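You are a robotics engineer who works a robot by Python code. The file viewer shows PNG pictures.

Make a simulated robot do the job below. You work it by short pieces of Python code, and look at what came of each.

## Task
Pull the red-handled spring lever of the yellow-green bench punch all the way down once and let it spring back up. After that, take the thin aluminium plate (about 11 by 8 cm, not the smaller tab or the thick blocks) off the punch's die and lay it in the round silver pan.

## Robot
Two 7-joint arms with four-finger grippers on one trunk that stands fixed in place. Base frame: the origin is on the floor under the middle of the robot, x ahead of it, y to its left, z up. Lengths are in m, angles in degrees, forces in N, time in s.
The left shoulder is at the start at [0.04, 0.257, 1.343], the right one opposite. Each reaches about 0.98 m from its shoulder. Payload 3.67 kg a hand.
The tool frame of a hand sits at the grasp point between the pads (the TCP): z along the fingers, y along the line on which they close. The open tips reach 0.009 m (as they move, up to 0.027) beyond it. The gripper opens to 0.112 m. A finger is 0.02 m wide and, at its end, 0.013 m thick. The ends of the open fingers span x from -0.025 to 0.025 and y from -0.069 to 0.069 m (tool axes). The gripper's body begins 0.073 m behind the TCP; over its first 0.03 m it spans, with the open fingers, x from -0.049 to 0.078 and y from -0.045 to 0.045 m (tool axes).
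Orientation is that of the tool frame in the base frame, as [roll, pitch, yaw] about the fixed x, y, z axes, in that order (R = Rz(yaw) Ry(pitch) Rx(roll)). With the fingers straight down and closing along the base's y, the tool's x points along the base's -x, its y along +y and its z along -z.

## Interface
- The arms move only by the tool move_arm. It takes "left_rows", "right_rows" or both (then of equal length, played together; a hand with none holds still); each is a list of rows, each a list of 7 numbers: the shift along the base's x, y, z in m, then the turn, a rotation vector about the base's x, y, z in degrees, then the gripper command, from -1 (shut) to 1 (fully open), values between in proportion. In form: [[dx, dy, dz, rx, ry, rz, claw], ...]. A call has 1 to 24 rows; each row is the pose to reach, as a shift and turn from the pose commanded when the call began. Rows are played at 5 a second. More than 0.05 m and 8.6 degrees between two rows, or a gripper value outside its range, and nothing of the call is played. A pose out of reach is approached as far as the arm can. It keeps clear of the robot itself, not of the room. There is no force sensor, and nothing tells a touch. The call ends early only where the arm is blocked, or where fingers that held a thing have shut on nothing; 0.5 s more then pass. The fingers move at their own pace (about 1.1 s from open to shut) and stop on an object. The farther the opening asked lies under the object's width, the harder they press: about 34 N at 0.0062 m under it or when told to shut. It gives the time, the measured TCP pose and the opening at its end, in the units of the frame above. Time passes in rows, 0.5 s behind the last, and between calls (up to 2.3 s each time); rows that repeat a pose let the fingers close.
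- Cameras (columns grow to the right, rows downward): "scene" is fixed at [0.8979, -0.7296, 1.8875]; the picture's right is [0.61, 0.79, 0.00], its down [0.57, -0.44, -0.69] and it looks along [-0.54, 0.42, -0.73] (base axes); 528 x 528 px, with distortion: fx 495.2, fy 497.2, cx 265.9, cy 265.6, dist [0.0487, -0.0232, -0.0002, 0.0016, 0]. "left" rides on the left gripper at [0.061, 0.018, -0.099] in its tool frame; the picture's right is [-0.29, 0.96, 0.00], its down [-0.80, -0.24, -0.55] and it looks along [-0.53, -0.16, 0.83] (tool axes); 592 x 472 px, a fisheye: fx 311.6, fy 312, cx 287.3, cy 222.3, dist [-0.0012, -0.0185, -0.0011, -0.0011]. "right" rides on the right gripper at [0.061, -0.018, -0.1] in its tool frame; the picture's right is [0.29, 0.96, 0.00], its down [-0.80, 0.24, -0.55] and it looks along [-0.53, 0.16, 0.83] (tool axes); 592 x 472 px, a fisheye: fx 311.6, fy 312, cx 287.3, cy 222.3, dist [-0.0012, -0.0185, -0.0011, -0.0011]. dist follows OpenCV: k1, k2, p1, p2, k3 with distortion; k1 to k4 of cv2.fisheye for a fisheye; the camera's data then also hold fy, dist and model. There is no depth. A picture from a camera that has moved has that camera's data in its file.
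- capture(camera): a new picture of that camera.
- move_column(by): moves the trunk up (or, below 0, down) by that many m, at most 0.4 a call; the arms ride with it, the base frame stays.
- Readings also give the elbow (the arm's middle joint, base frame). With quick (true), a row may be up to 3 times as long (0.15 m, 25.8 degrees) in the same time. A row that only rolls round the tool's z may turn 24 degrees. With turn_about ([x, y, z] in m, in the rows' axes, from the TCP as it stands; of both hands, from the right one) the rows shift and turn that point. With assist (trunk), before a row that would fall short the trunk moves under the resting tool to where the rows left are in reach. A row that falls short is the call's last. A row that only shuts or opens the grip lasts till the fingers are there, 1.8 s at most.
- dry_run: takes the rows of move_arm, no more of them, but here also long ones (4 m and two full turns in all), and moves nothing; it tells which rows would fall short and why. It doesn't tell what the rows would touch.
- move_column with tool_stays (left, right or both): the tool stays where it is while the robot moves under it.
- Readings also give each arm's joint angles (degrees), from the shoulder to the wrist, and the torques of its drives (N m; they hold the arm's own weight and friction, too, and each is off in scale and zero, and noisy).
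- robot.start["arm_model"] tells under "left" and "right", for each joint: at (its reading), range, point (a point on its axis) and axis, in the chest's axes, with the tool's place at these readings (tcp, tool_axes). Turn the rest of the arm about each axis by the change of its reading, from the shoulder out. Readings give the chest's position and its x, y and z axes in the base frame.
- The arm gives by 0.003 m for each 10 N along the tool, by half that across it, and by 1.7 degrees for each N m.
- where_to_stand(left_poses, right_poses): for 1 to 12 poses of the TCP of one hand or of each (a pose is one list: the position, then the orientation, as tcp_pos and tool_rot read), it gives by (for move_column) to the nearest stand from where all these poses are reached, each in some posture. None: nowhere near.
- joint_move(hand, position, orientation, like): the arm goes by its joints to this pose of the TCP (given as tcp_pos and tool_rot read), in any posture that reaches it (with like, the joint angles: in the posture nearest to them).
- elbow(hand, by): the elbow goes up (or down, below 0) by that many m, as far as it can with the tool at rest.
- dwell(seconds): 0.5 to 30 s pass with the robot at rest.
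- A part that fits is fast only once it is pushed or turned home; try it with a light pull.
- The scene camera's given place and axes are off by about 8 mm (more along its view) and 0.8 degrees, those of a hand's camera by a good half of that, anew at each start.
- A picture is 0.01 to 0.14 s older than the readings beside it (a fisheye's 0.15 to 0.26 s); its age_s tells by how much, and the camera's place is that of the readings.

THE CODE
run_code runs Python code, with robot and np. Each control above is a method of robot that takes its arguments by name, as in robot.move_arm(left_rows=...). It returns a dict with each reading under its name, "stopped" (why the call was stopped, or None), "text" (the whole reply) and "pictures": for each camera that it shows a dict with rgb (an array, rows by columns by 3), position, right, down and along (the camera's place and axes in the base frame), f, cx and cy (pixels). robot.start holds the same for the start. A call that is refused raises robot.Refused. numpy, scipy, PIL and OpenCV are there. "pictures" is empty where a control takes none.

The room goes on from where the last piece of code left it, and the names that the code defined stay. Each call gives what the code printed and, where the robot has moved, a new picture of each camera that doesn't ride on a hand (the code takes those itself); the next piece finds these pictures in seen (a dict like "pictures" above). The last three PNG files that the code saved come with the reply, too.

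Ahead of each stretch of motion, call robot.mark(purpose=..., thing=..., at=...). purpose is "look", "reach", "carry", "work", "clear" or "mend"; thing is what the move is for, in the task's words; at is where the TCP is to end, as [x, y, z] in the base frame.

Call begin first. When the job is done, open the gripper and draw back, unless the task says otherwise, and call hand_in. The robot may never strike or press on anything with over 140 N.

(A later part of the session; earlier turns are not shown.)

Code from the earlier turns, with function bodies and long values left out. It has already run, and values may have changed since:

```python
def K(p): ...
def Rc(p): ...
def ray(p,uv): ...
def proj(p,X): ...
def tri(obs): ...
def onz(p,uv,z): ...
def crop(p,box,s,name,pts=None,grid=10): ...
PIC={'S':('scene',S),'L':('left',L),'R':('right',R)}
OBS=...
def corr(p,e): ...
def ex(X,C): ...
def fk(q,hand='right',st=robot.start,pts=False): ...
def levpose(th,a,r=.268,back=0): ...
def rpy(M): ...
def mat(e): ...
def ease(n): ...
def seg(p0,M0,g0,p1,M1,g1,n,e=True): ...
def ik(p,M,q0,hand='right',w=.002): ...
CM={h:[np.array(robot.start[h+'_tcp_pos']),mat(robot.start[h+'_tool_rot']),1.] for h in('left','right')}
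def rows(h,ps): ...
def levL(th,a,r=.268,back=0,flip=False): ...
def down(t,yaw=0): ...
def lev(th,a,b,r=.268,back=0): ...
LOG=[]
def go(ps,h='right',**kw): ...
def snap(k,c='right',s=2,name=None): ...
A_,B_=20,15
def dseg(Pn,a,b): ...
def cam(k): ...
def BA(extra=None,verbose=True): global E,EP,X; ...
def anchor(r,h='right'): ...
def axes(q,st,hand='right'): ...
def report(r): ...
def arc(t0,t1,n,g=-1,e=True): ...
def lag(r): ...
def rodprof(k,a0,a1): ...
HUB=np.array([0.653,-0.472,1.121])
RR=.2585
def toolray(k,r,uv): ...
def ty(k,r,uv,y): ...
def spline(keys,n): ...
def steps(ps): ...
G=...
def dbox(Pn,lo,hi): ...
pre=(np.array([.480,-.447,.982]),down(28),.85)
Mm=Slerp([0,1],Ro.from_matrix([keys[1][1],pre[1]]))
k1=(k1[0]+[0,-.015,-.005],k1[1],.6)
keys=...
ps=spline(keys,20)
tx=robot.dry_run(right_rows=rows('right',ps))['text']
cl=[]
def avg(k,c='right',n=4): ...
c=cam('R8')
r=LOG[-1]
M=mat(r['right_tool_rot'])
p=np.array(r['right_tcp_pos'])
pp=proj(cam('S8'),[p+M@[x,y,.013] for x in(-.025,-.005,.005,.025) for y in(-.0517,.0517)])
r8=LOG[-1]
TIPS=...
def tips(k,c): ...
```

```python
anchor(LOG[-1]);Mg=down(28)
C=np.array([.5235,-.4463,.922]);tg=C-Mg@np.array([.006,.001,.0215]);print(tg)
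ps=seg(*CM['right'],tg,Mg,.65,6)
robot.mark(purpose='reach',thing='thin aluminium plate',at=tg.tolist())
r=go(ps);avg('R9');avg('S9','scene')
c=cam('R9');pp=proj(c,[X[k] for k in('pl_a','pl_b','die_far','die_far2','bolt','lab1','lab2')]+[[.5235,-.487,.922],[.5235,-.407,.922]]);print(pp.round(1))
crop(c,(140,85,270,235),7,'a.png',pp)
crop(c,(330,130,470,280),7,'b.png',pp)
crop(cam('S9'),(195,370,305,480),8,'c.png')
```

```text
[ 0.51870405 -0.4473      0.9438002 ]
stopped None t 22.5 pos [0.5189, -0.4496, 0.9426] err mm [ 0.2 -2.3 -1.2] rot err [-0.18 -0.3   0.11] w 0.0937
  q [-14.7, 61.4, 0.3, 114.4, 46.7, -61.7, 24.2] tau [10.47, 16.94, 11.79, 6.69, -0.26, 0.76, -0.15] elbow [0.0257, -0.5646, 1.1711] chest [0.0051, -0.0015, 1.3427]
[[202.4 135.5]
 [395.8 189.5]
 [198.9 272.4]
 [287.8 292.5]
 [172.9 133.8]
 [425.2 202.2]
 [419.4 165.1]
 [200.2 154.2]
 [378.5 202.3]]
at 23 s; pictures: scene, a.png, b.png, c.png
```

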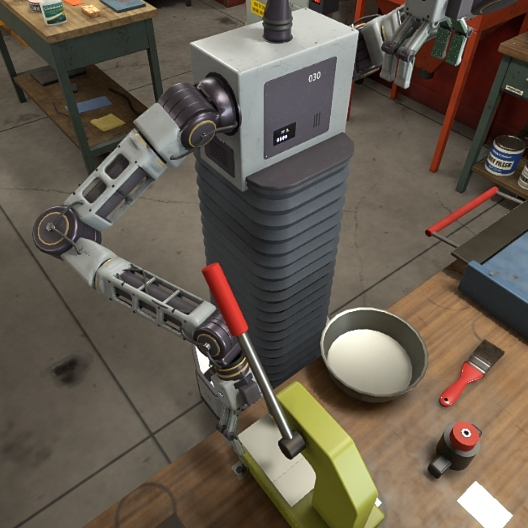

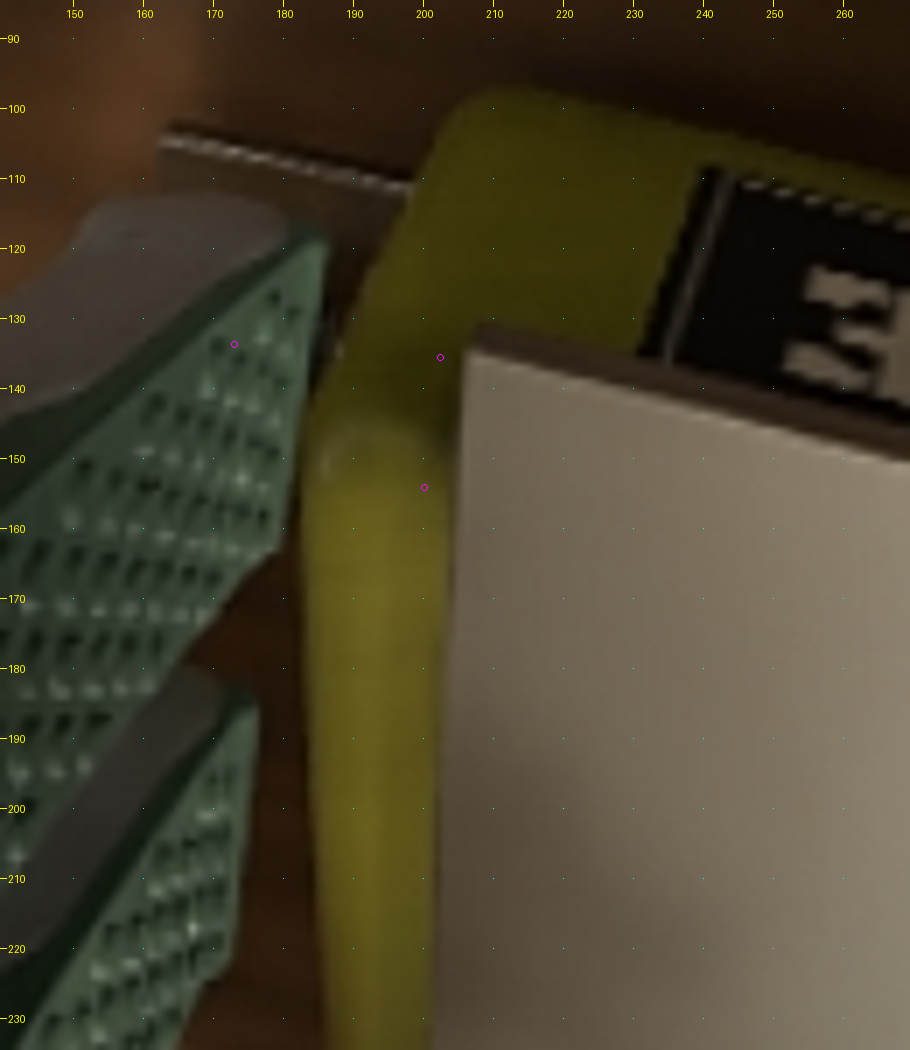

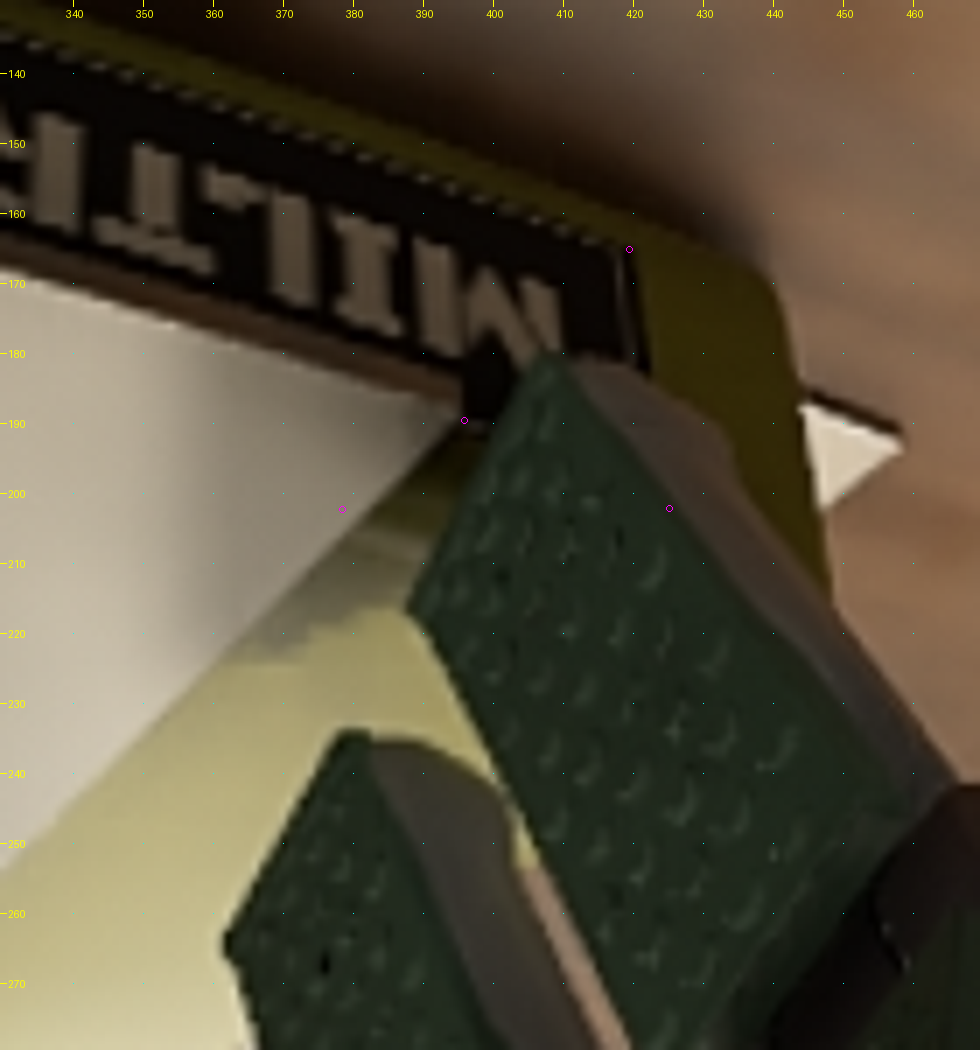

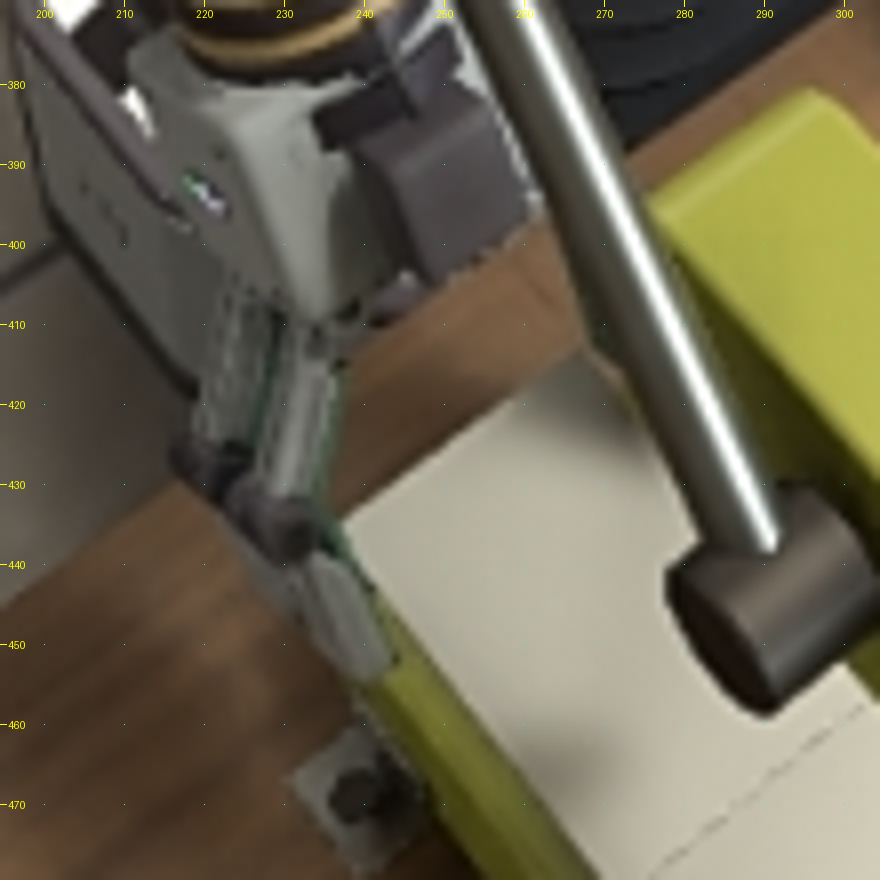

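```python
r9=LOG[-1]
def pair(k,r,a,b,w):
    (o,d1),(_,d2)=toolray(k,r,a),toolray(k,r,b)
    s=np.linalg.lstsq(np.array([-d1,d2]).T,[0,w,0],rcond=None)[0];return ((o+s[0]*d1)*1000).round(1),((o+s[1]*d2)*1000).round(1)
print('plate',pair('R9',r9,(205.7,134.5),(395.8,187.5),.0793),pair('R9',r9,(205.7,134.5),(395.8,187.5),.080))
print('plate bottom',pair('R9',r9,(207,130.7),(395.5,183.3),.0793))
print('tip outer',pair('R9',r9,(186.3,118.5),(406.5,179),.0937));print('tip inner',pair('R9',r9,(179,162.5),(387.3,216),.0937))
print('far',pair('R9',r9,(176.3,185),(378,233.5),.0937),pair('R9',r9,(172.5,222),(361,264),.0937))
M=mat(r9['right_tool_rot']);print([(M.T@(v-r9['right_tcp_pos'])*1000).round(1) for v in(X['pl_a'],X['pl_b'],C)])
```

```text
plate (array([ 17.2, -35.5,  14. ]), array([17.3, 43.8, 14. ])) (array([ 16.8, -35.7,  15. ]), array([16.9, 44.3, 15. ]))
plate bottom (array([ 18.2, -35.6,  15.7]), array([18.4, 43.7, 15.8]))
tip outer (array([ 20.6, -45. ,  17.6]), array([21.1, 48.7, 17.8]))
tip inner (array([  1.3, -45.2,  17.5]), array([ 1.5, 48.5, 17.6]))
far (array([ -9.4, -45.1,  17.4]), array([-8.7, 48.6, 17.8])) (array([-29.2, -45. ,  17.3]), array([-28.4,  48.7,  17.9]))
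[array([ 17.4, -36.2,  11.8]), array([17.3, 43. , 11.7]), array([ 5.7,  3.4, 20.3])]
at 23 s; pictures: none, as the robot has not moved
```

```python
anchor(LOG[-1]);p,M,g=CM['right'];p1=p+[0,.0023,0]
robot.mark(purpose='reach',thing='thin aluminium plate',at=p1.tolist())
r=go([(p1,M,.55),(p1,M,.4),(p1,M,.26)]);avg('R10');avg('S10','scene')
crop(cam('R10'),(140,85,470,330),4,'a.png',grid=20)
crop(cam('S10'),(195,370,335,520),7,'c.png')
```

```text
stopped None t 23.6 pos [0.5183, -0.4471, 0.9446] err mm [-0.6  0.2  2. ] rot err [0.09 0.   0.05] w 0.0804
  q [-14.3, 61.3, 0.0, 114.6, 46.7, -62.0, 24.3] tau [10.99, 16.97, 11.05, 4.77, -0.22, 0.72, -0.01] elbow [0.0319, -0.5658, 1.1692] chest [0.0036, -0.0007, 1.3426]
at 24 s; pictures: scene, t.png, a.png, c.png
```

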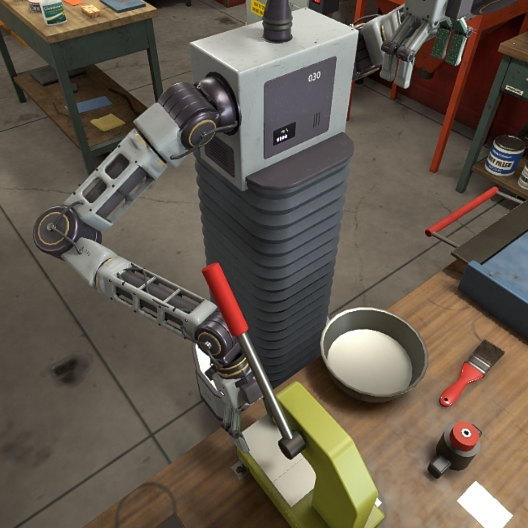

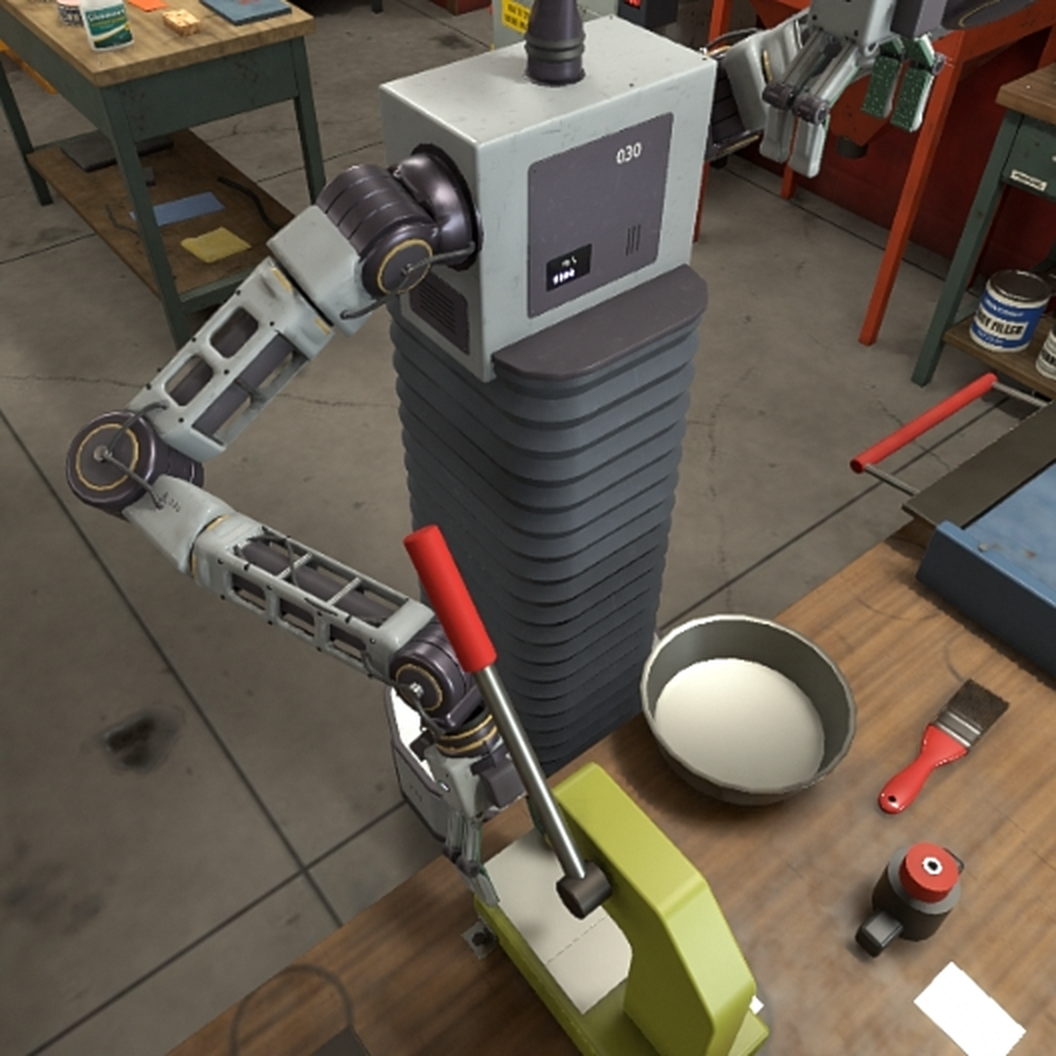

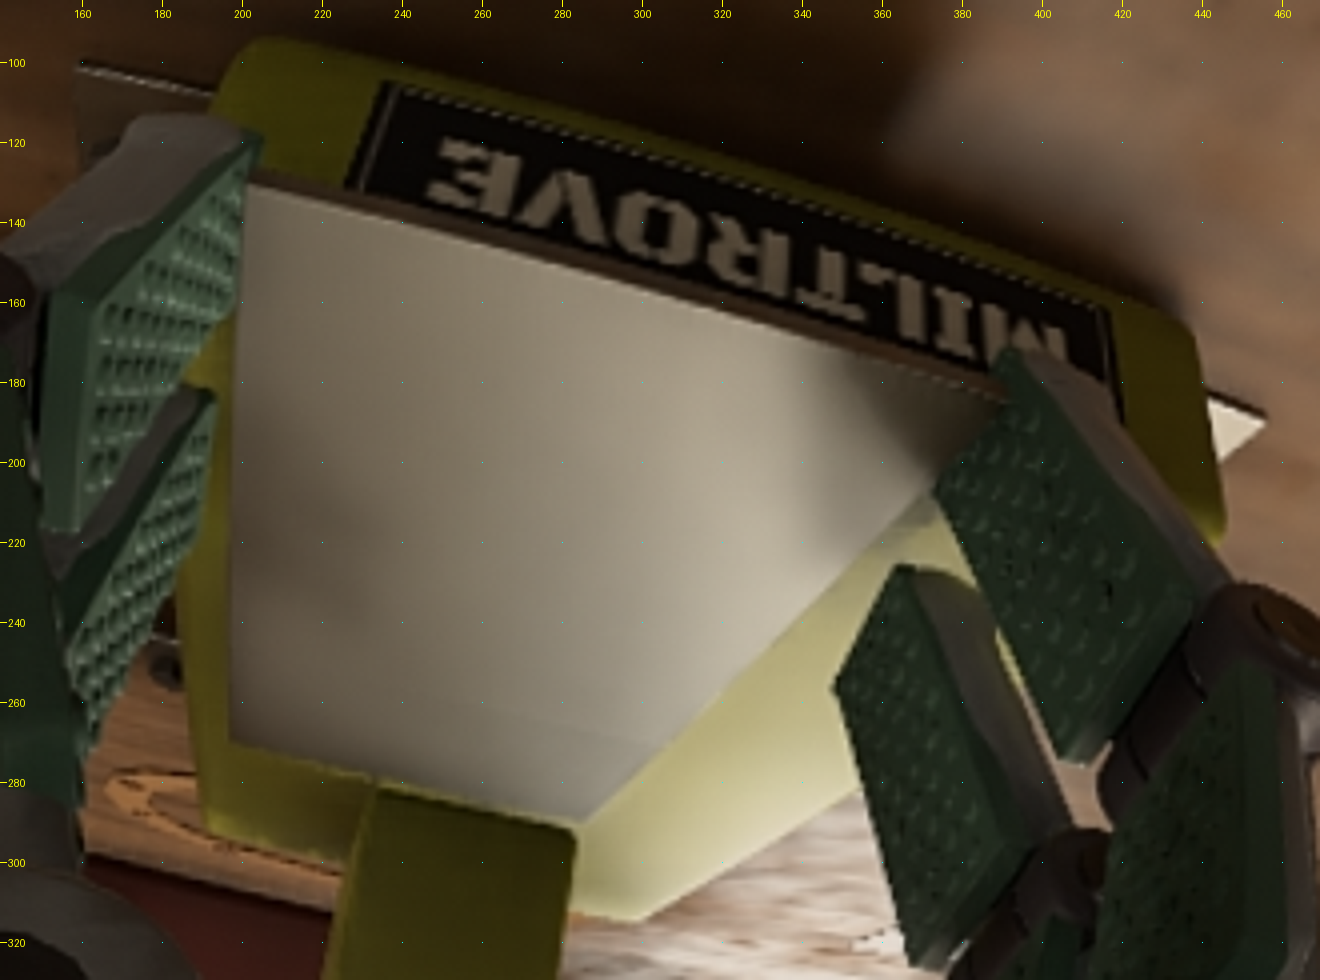

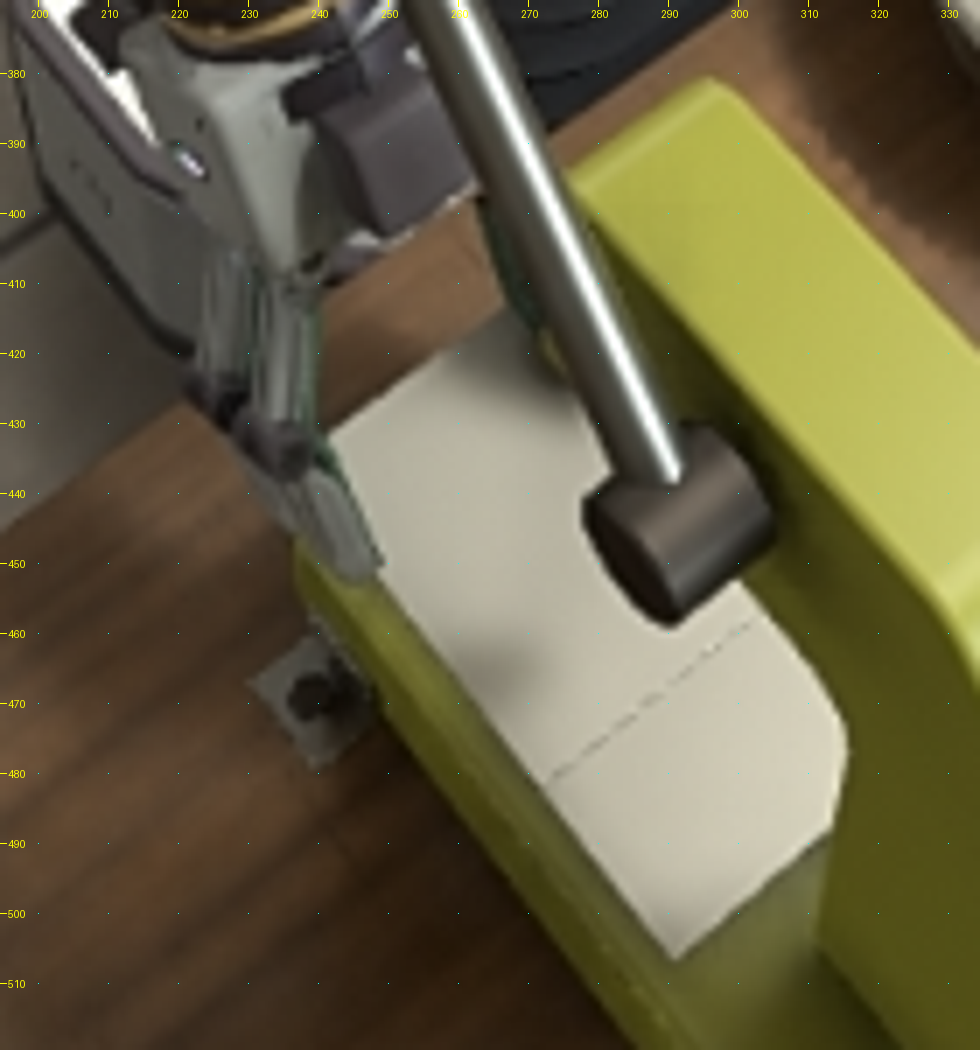

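```python
p,M,g=CM['right'];p1=p+[-.034,0,.005]
robot.mark(purpose='carry',thing='thin aluminium plate',at=p1.tolist())
r=go([(p+[-.004,0,.0025],M,g),(p+[-.015,0,.004],M,g),(p+[-.028,0,.005],M,g),(p1,M,g)]);avg('R11');avg('S11','scene')
crop(cam('R11'),(140,85,470,330),4,'a.png',grid=20)
crop(cam('S11'),(195,370,335,520),7,'c.png')
avg('L11','left');crop(cam('L11'),(90,90,245,260),6,'b.png')
import os;os.remove('t.png')
```

```text
stopped None t 24.9 pos [0.4836, -0.4469, 0.9467] err mm [-1.3  0.4 -0.9] rot err [0.09 0.3  0.05] w 0.0804
  q [-26.3, 61.6, 9.3, 120.1, 46.5, -61.1, 25.3] tau [10.27, 15.65, 12.36, 6.92, -0.32, 0.95, -0.15] elbow [-0.0055, -0.5661, 1.1842] chest [0.0045, -0.0038, 1.3418]
at 25 s; pictures: scene, a.png, c.png, b.png
```

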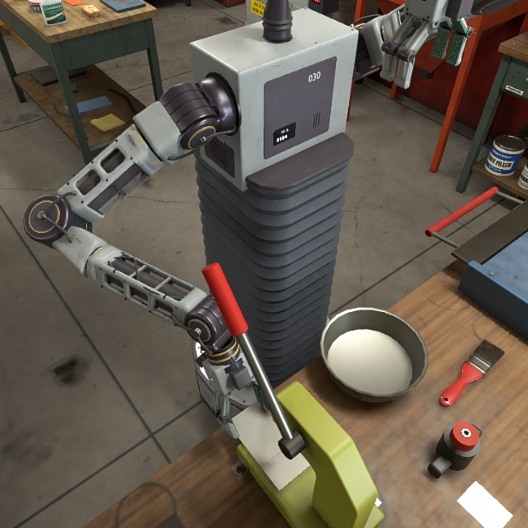

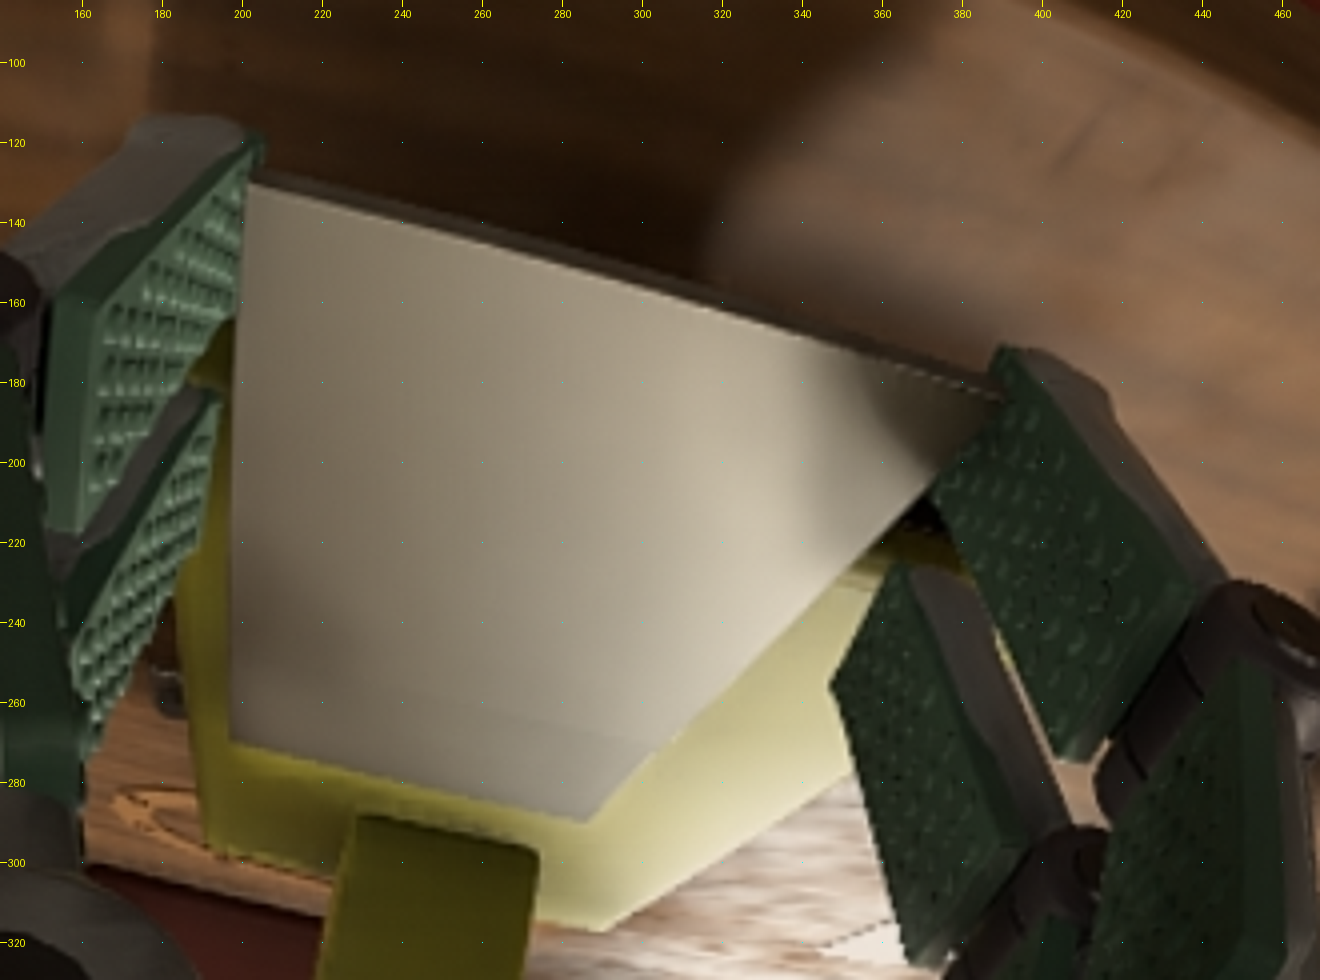

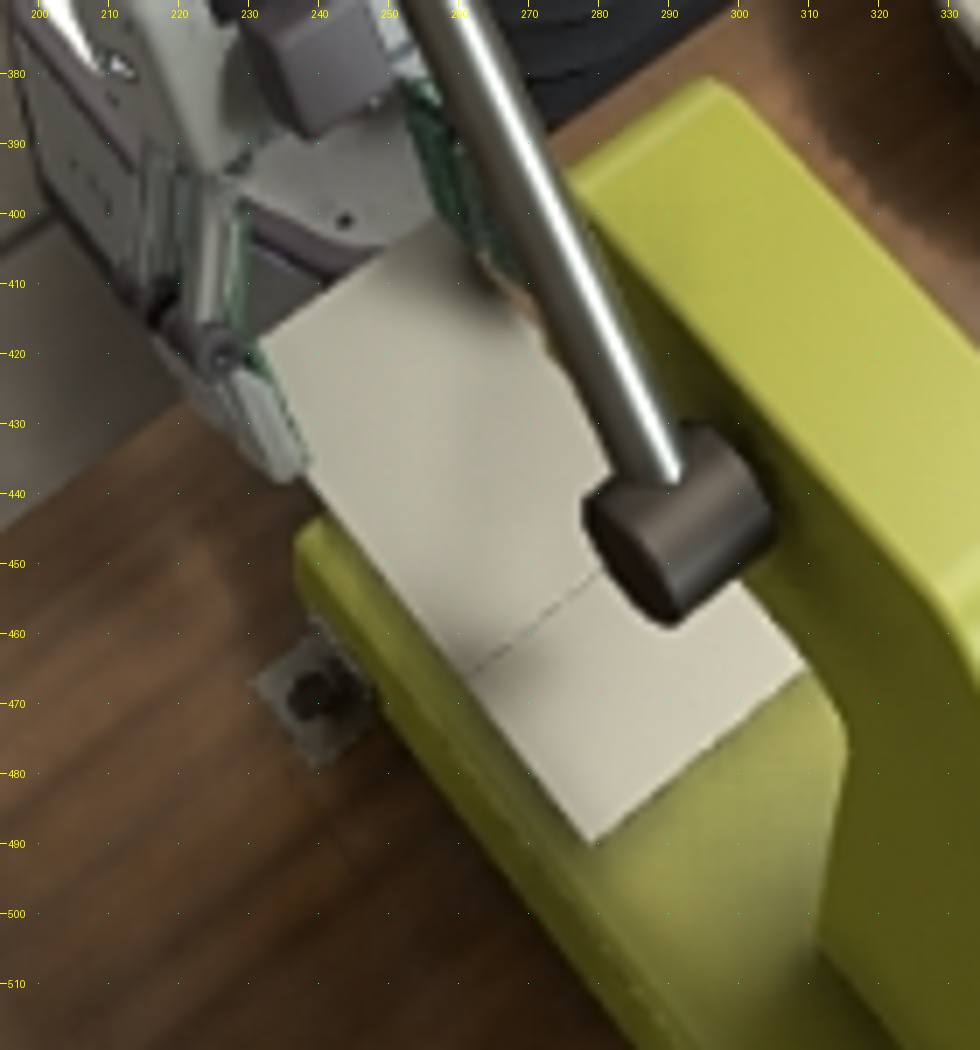

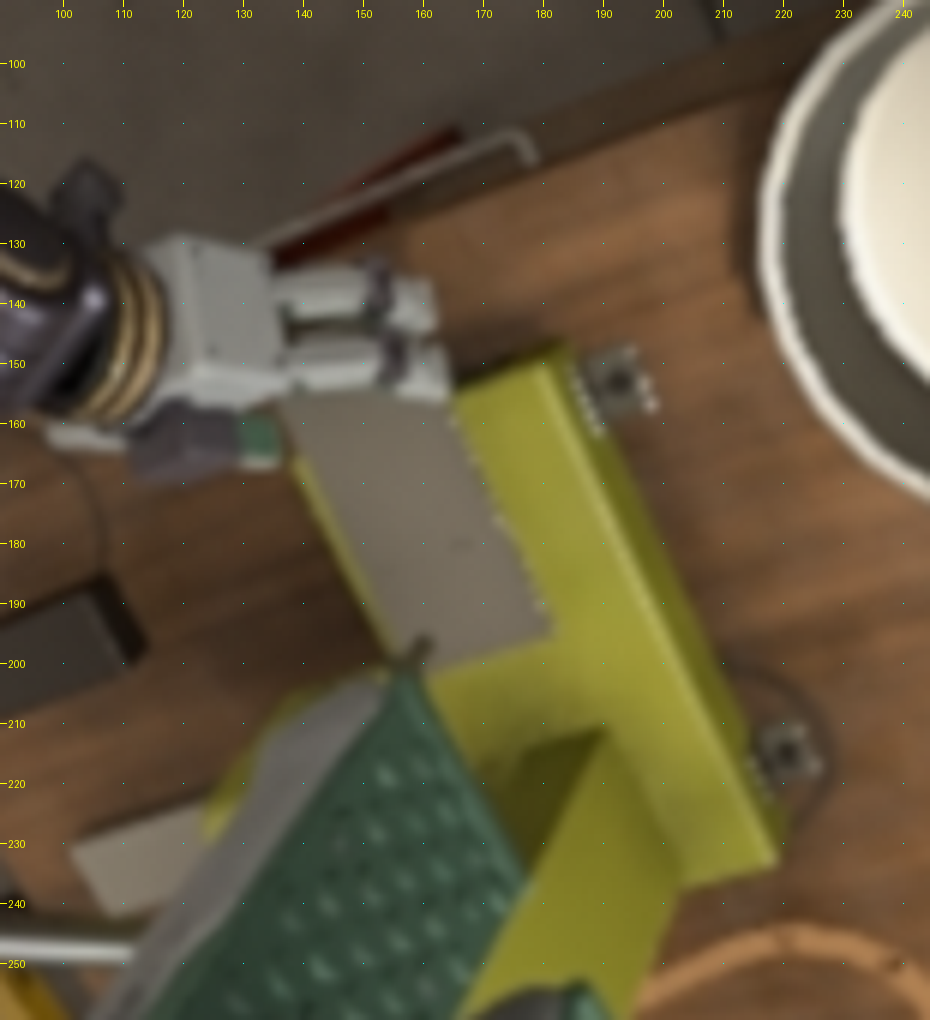

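```python
anchor(LOG[-1]);p,M,g=CM['right'];M10=mat(LOG[-2]['right_tool_rot'])
pd=np.array([p[0],p[1],.9443]);Mg=down(22);tg=C-Mg@np.array([.004,.0008,.0222]);print(tg)
ps=[(pd,M10,g),(pd,M10,.68)]+seg(pd,M10,.68,tg,Mg,.68,5)
robot.mark(purpose='reach',thing='thin aluminium plate',at=tg.tolist())
r=go(ps);avg('R12');avg('S12','scene')
crop(cam('R12'),(140,20,500,330),3,'a.png',grid=20)
crop(cam('S12'),(195,370,335,520),7,'c.png');os.remove('t.png')
```

```text
[ 0.51889247 -0.4471      0.94408191]
stopped None t 26.7 pos [0.5209, -0.4476, 0.9434] err mm [ 2.  -0.5 -0.7] rot err [-0.09 -0.1   0.06] w 0.0944
  q [-7.1, 63.0, -5.6, 111.9, 51.2, -68.0, 23.7] tau [12.12, 18.06, 11.91, 6.31, -0.18, 0.5, -0.16] elbow [0.0542, -0.5684, 1.176] chest [0.0054, -0.0028, 1.3438]
at 27 s; pictures: scene, a.png, c.png
```

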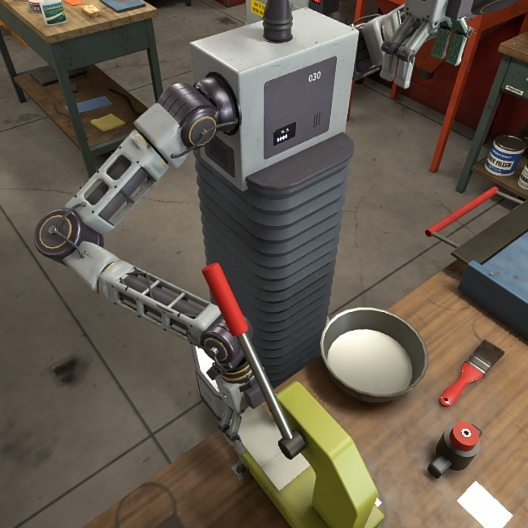

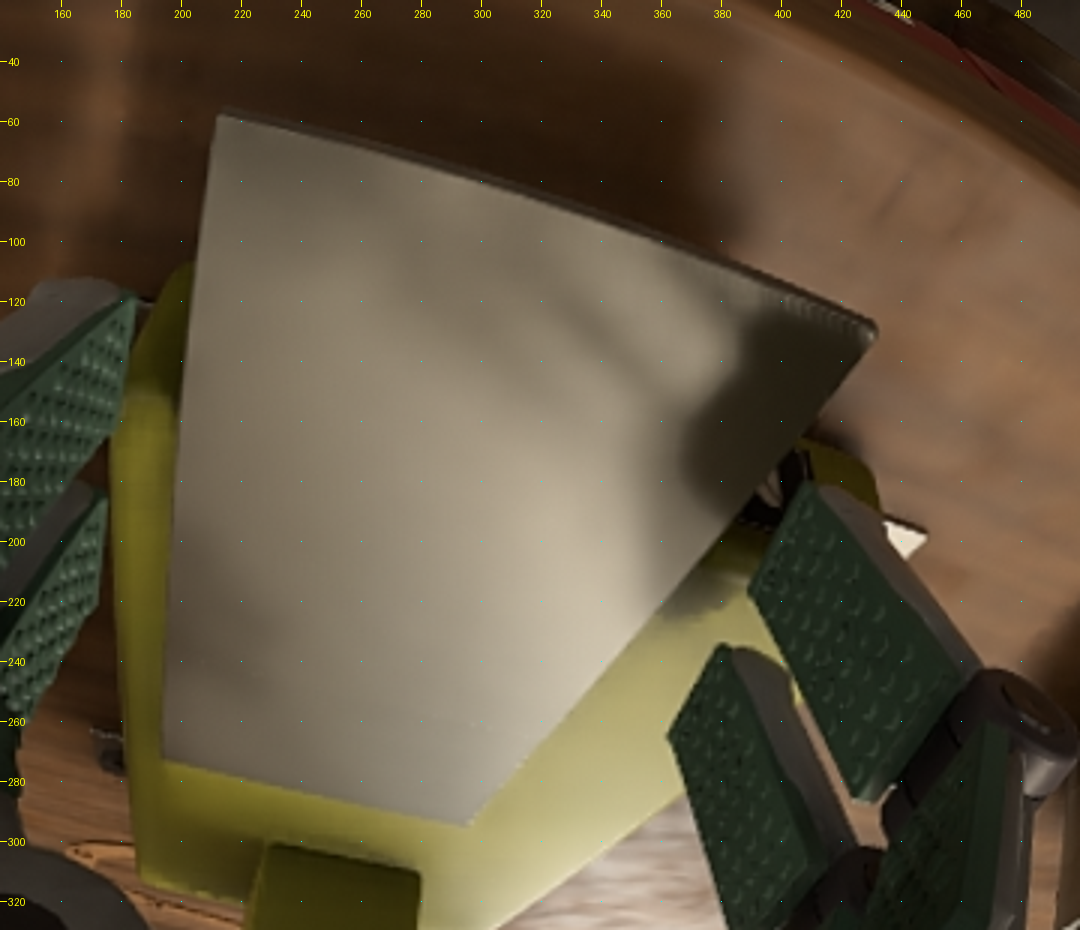

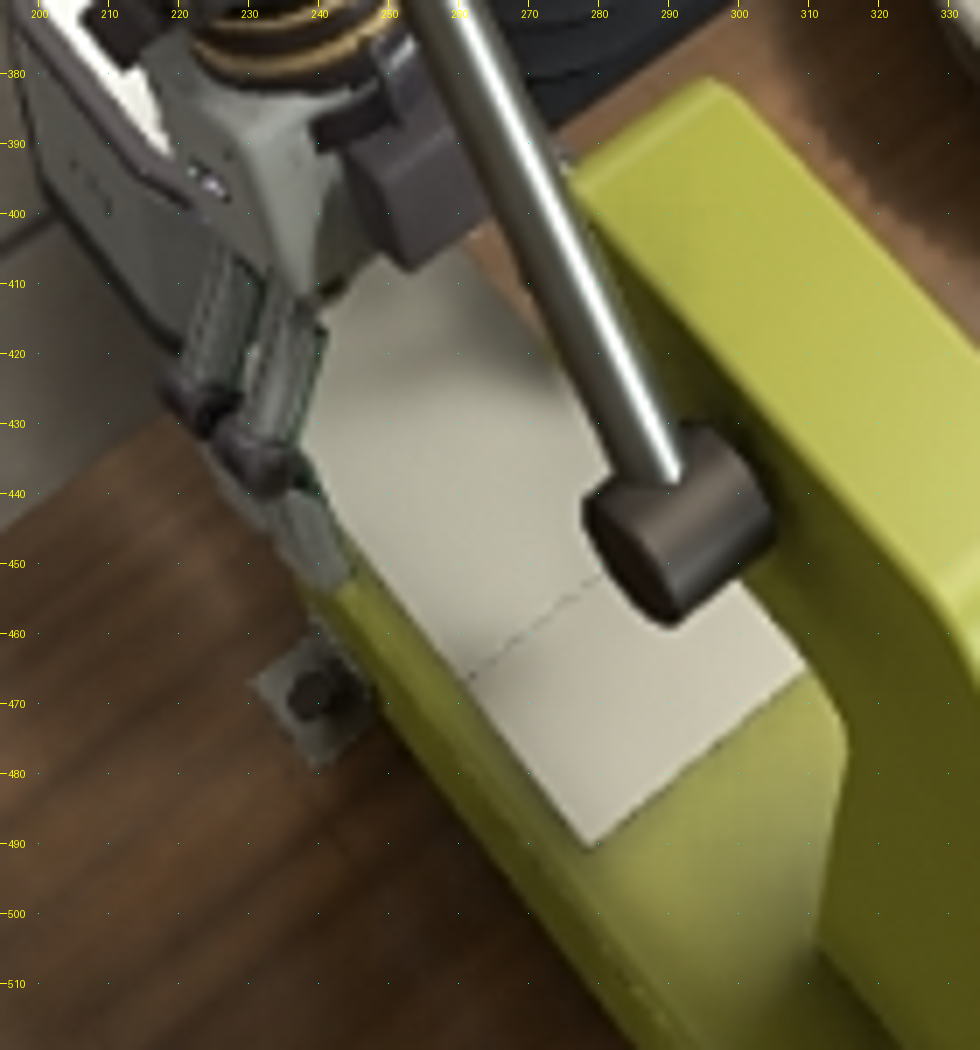

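```python
print(pair('R12',LOG[-1],(212,57.5),(432,130),.0795))
anchor(LOG[-1]);p,M,g=CM['right'];p1=p+[-.0015,.0004,0]
robot.mark(purpose='reach',thing='thin aluminium plate',at=p1.tolist())
r=go([(p1,M,.55),(p1,M,.4),(p1,M,.26)]);avg('R13');r13=r
crop(cam('R13'),(140,30,310,300),5,'a.png')
crop(cam('R13'),(280,110,460,310),6,'b.png');os.remove('t.png')
```

```text
(array([ 48.6, -37.2,   3.2]), array([47.9, 42.3,  3.1]))
stopped None t 28.0 pos [0.5186, -0.4469, 0.9441] err mm [-0.8  0.3  0.7] rot err [0.09 0.1  0.04] w 0.0799
  q [-7.7, 63.1, -5.2, 112.3, 51.4, -68.0, 23.8] tau [13.42, 16.55, 11.71, 5.58, -0.3, 0.36, -0.08] elbow [0.0492, -0.5661, 1.177] chest [0.0053, -0.0028, 1.3438]
at 28 s; pictures: scene, a.png, b.png
```

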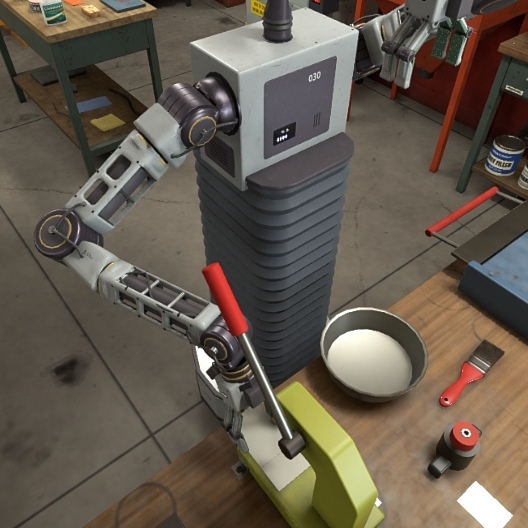

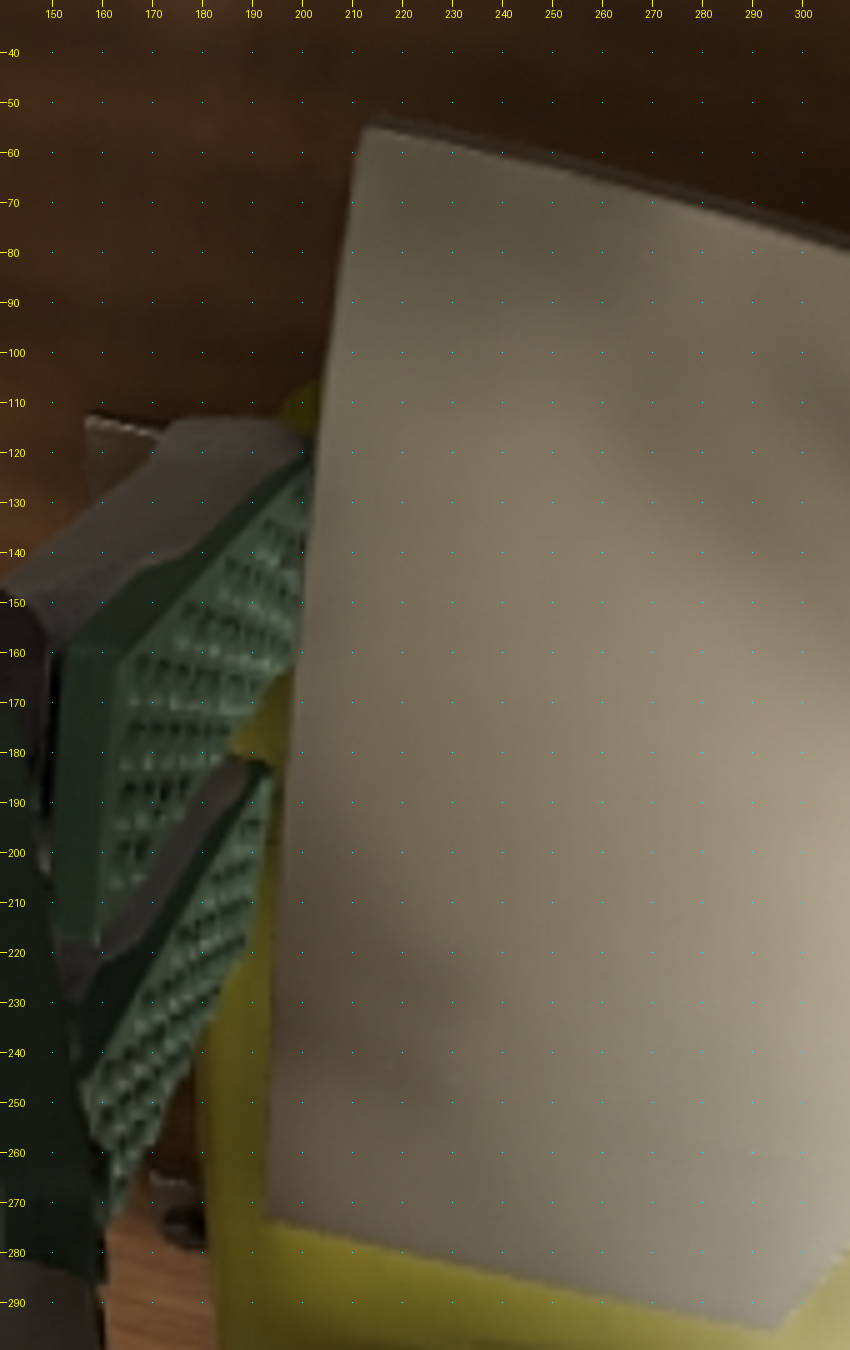

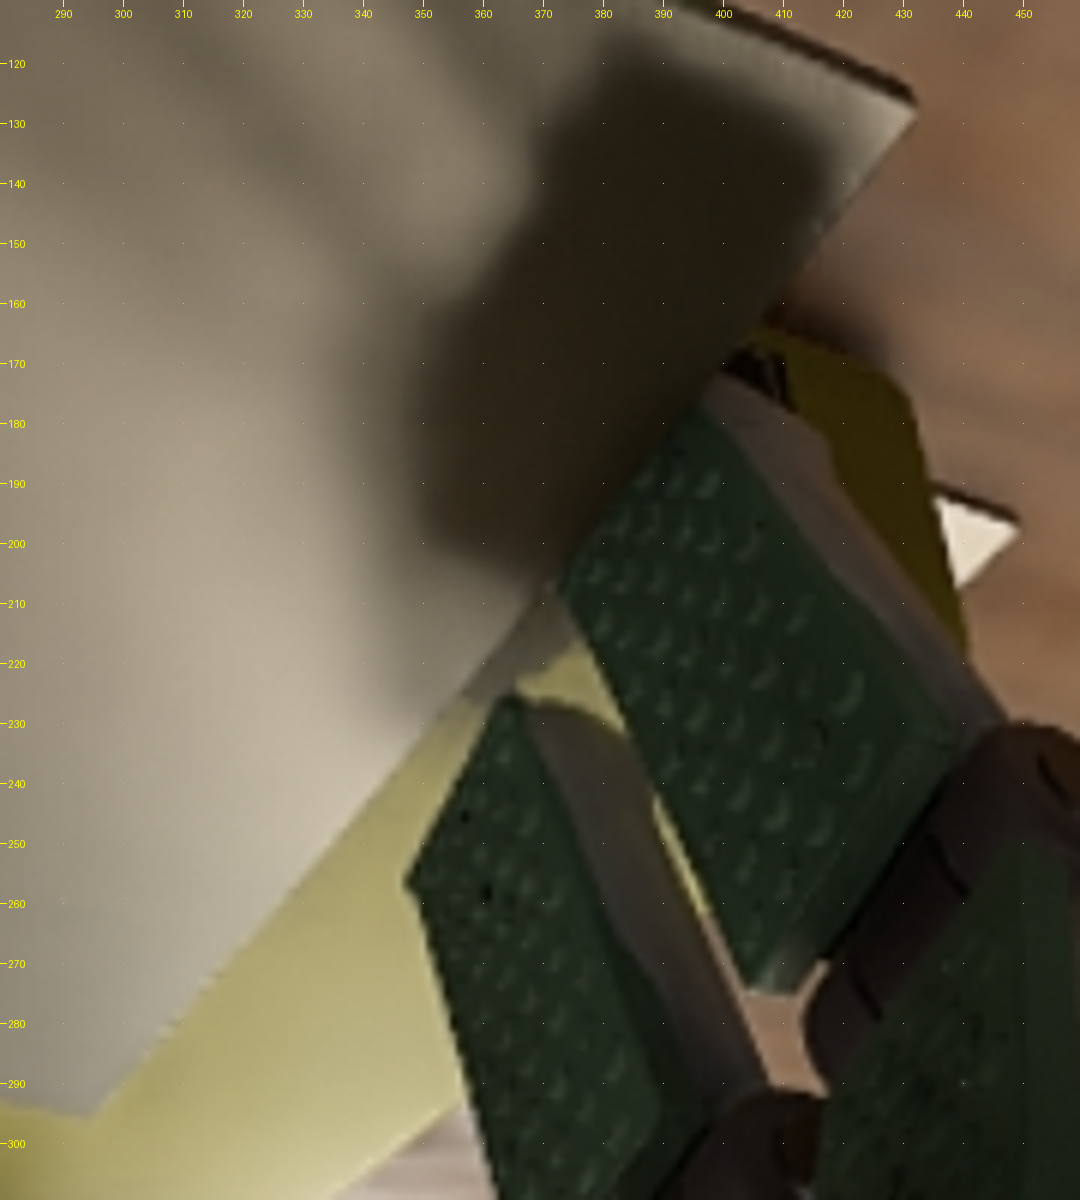

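```python
a=pair('R13',r13,(212,54.7),(432.5,128),.0797);b=pair('R13',r13,(192.3,273),(295,296),.0797);print(a,b)
PL=np.array([*a,*b])/1000;M=mat(r13['right_tool_rot']);print((r13['right_tcp_pos']+PL@M.T).round(4))
print([onz(cam('R13'),uv,.924) for uv in((212,54.7),(432.5,128),(192.3,273),(295,296))])
anchor(LOG[-1]);p,M,g=CM['right']
keys=[(p,M,g),(p+[-.008,.002,.022],M,g),(np.array([.503,-.37,.978]),M,g),(np.array([.503,-.29,1.003]),M,g),(np.array([.503,-.19,1.005]),M,g),(np.array([.503,-.1325,.995]),M,g)]
ps=spline(keys,16);tx=robot.dry_run(right_rows=rows('right',ps))['text'];print(steps(ps),tx)
print([round(dseg(p_+G@M.T,HUB,X['htop']).min()-.014,3) for p_,_,_ in ps]);print(np.array([x[0] for x in ps]).round(3))
if tx.startswith('every') and min(dseg(p_+G@M.T,HUB,X['htop']).min()-.014 for p_,_,_ in ps)>.02:
    robot.mark(purpose='carry',thing='thin aluminium plate',at=ps[-1][0].tolist())
    r=go(ps);r14=r;avg('S14','scene');avg('L14','left');avg('R14');os.rename('t.png','R14.png')
    crop(cam('S14'),(295,255,445,415),6,'a.png');crop(cam('L14'),(195,50,345,200),6,'b.png')
```

```text
(array([ 50.3, -36.1,   5.1]), array([49.5, 43.6,  5.1])) (array([-107.1,  -37.7,   66.6]), array([-107.4,   42. ,   66.3]))
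[[ 0.4739 -0.4831  0.9205]
 [ 0.4745 -0.4034  0.9208]
 [ 0.6429 -0.4844  0.9225]
 [ 0.6429 -0.4047  0.9229]]
[array([ 0.4721, -0.4823,  0.924 ]), array([ 0.4728, -0.4055,  0.924 ]), array([ 0.6393, -0.484 ,  0.924 ]), array([ 0.6401, -0.4055,  0.924 ])]
(np.float64(0.029110331956514614), np.float64(0.0)) every row is in reach
[np.float64(0.061), np.float64(0.057), np.float64(0.053), np.float64(0.052), np.float64(0.062), np.float64(0.073), np.float64(0.088), np.float64(0.107), np.float64(0.128), np.float64(0.151), np.float64(0.175), np.float64(0.199), np.float64(0.223), np.float64(0.247), np.float64(0.263), np.float64(0.271)]
[[ 0.515 -0.447  0.954]
 [ 0.51  -0.445  0.966]
 [ 0.507 -0.429  0.971]
 [ 0.504 -0.401  0.974]
 [ 0.503 -0.372  0.978]
 [ 0.503 -0.349  0.985]
 [ 0.503 -0.325  0.994]
 [ 0.503 -0.302  1.001]
 [ 0.503 -0.278  1.003]
 [ 0.503 -0.254  1.004]
 [ 0.503 -0.229  1.005]
 [ 0.503 -0.205  1.005]
 [ 0.503 -0.181  1.005]
 [ 0.503 -0.156  1.001]
 [ 0.503 -0.14   0.997]
 [ 0.503 -0.132  0.995]]
stopped None t 31.7 pos [0.4987, -0.1293, 0.994] err mm [-4.3  3.2 -1. ] rot err [-0.   0.1 -0.1] w 0.0799
  q [22.1, 32.3, -40.7, 123.0, 24.2, -99.7, 49.7] tau [16.49, 4.02, 8.77, 8.6, -0.57, 0.57, -0.12] elbow [0.1796, -0.4274, 1.0674] chest [0.006, -0.0003, 1.343]
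at 32 s; pictures: scene, R14.png, a.png, b.png
```

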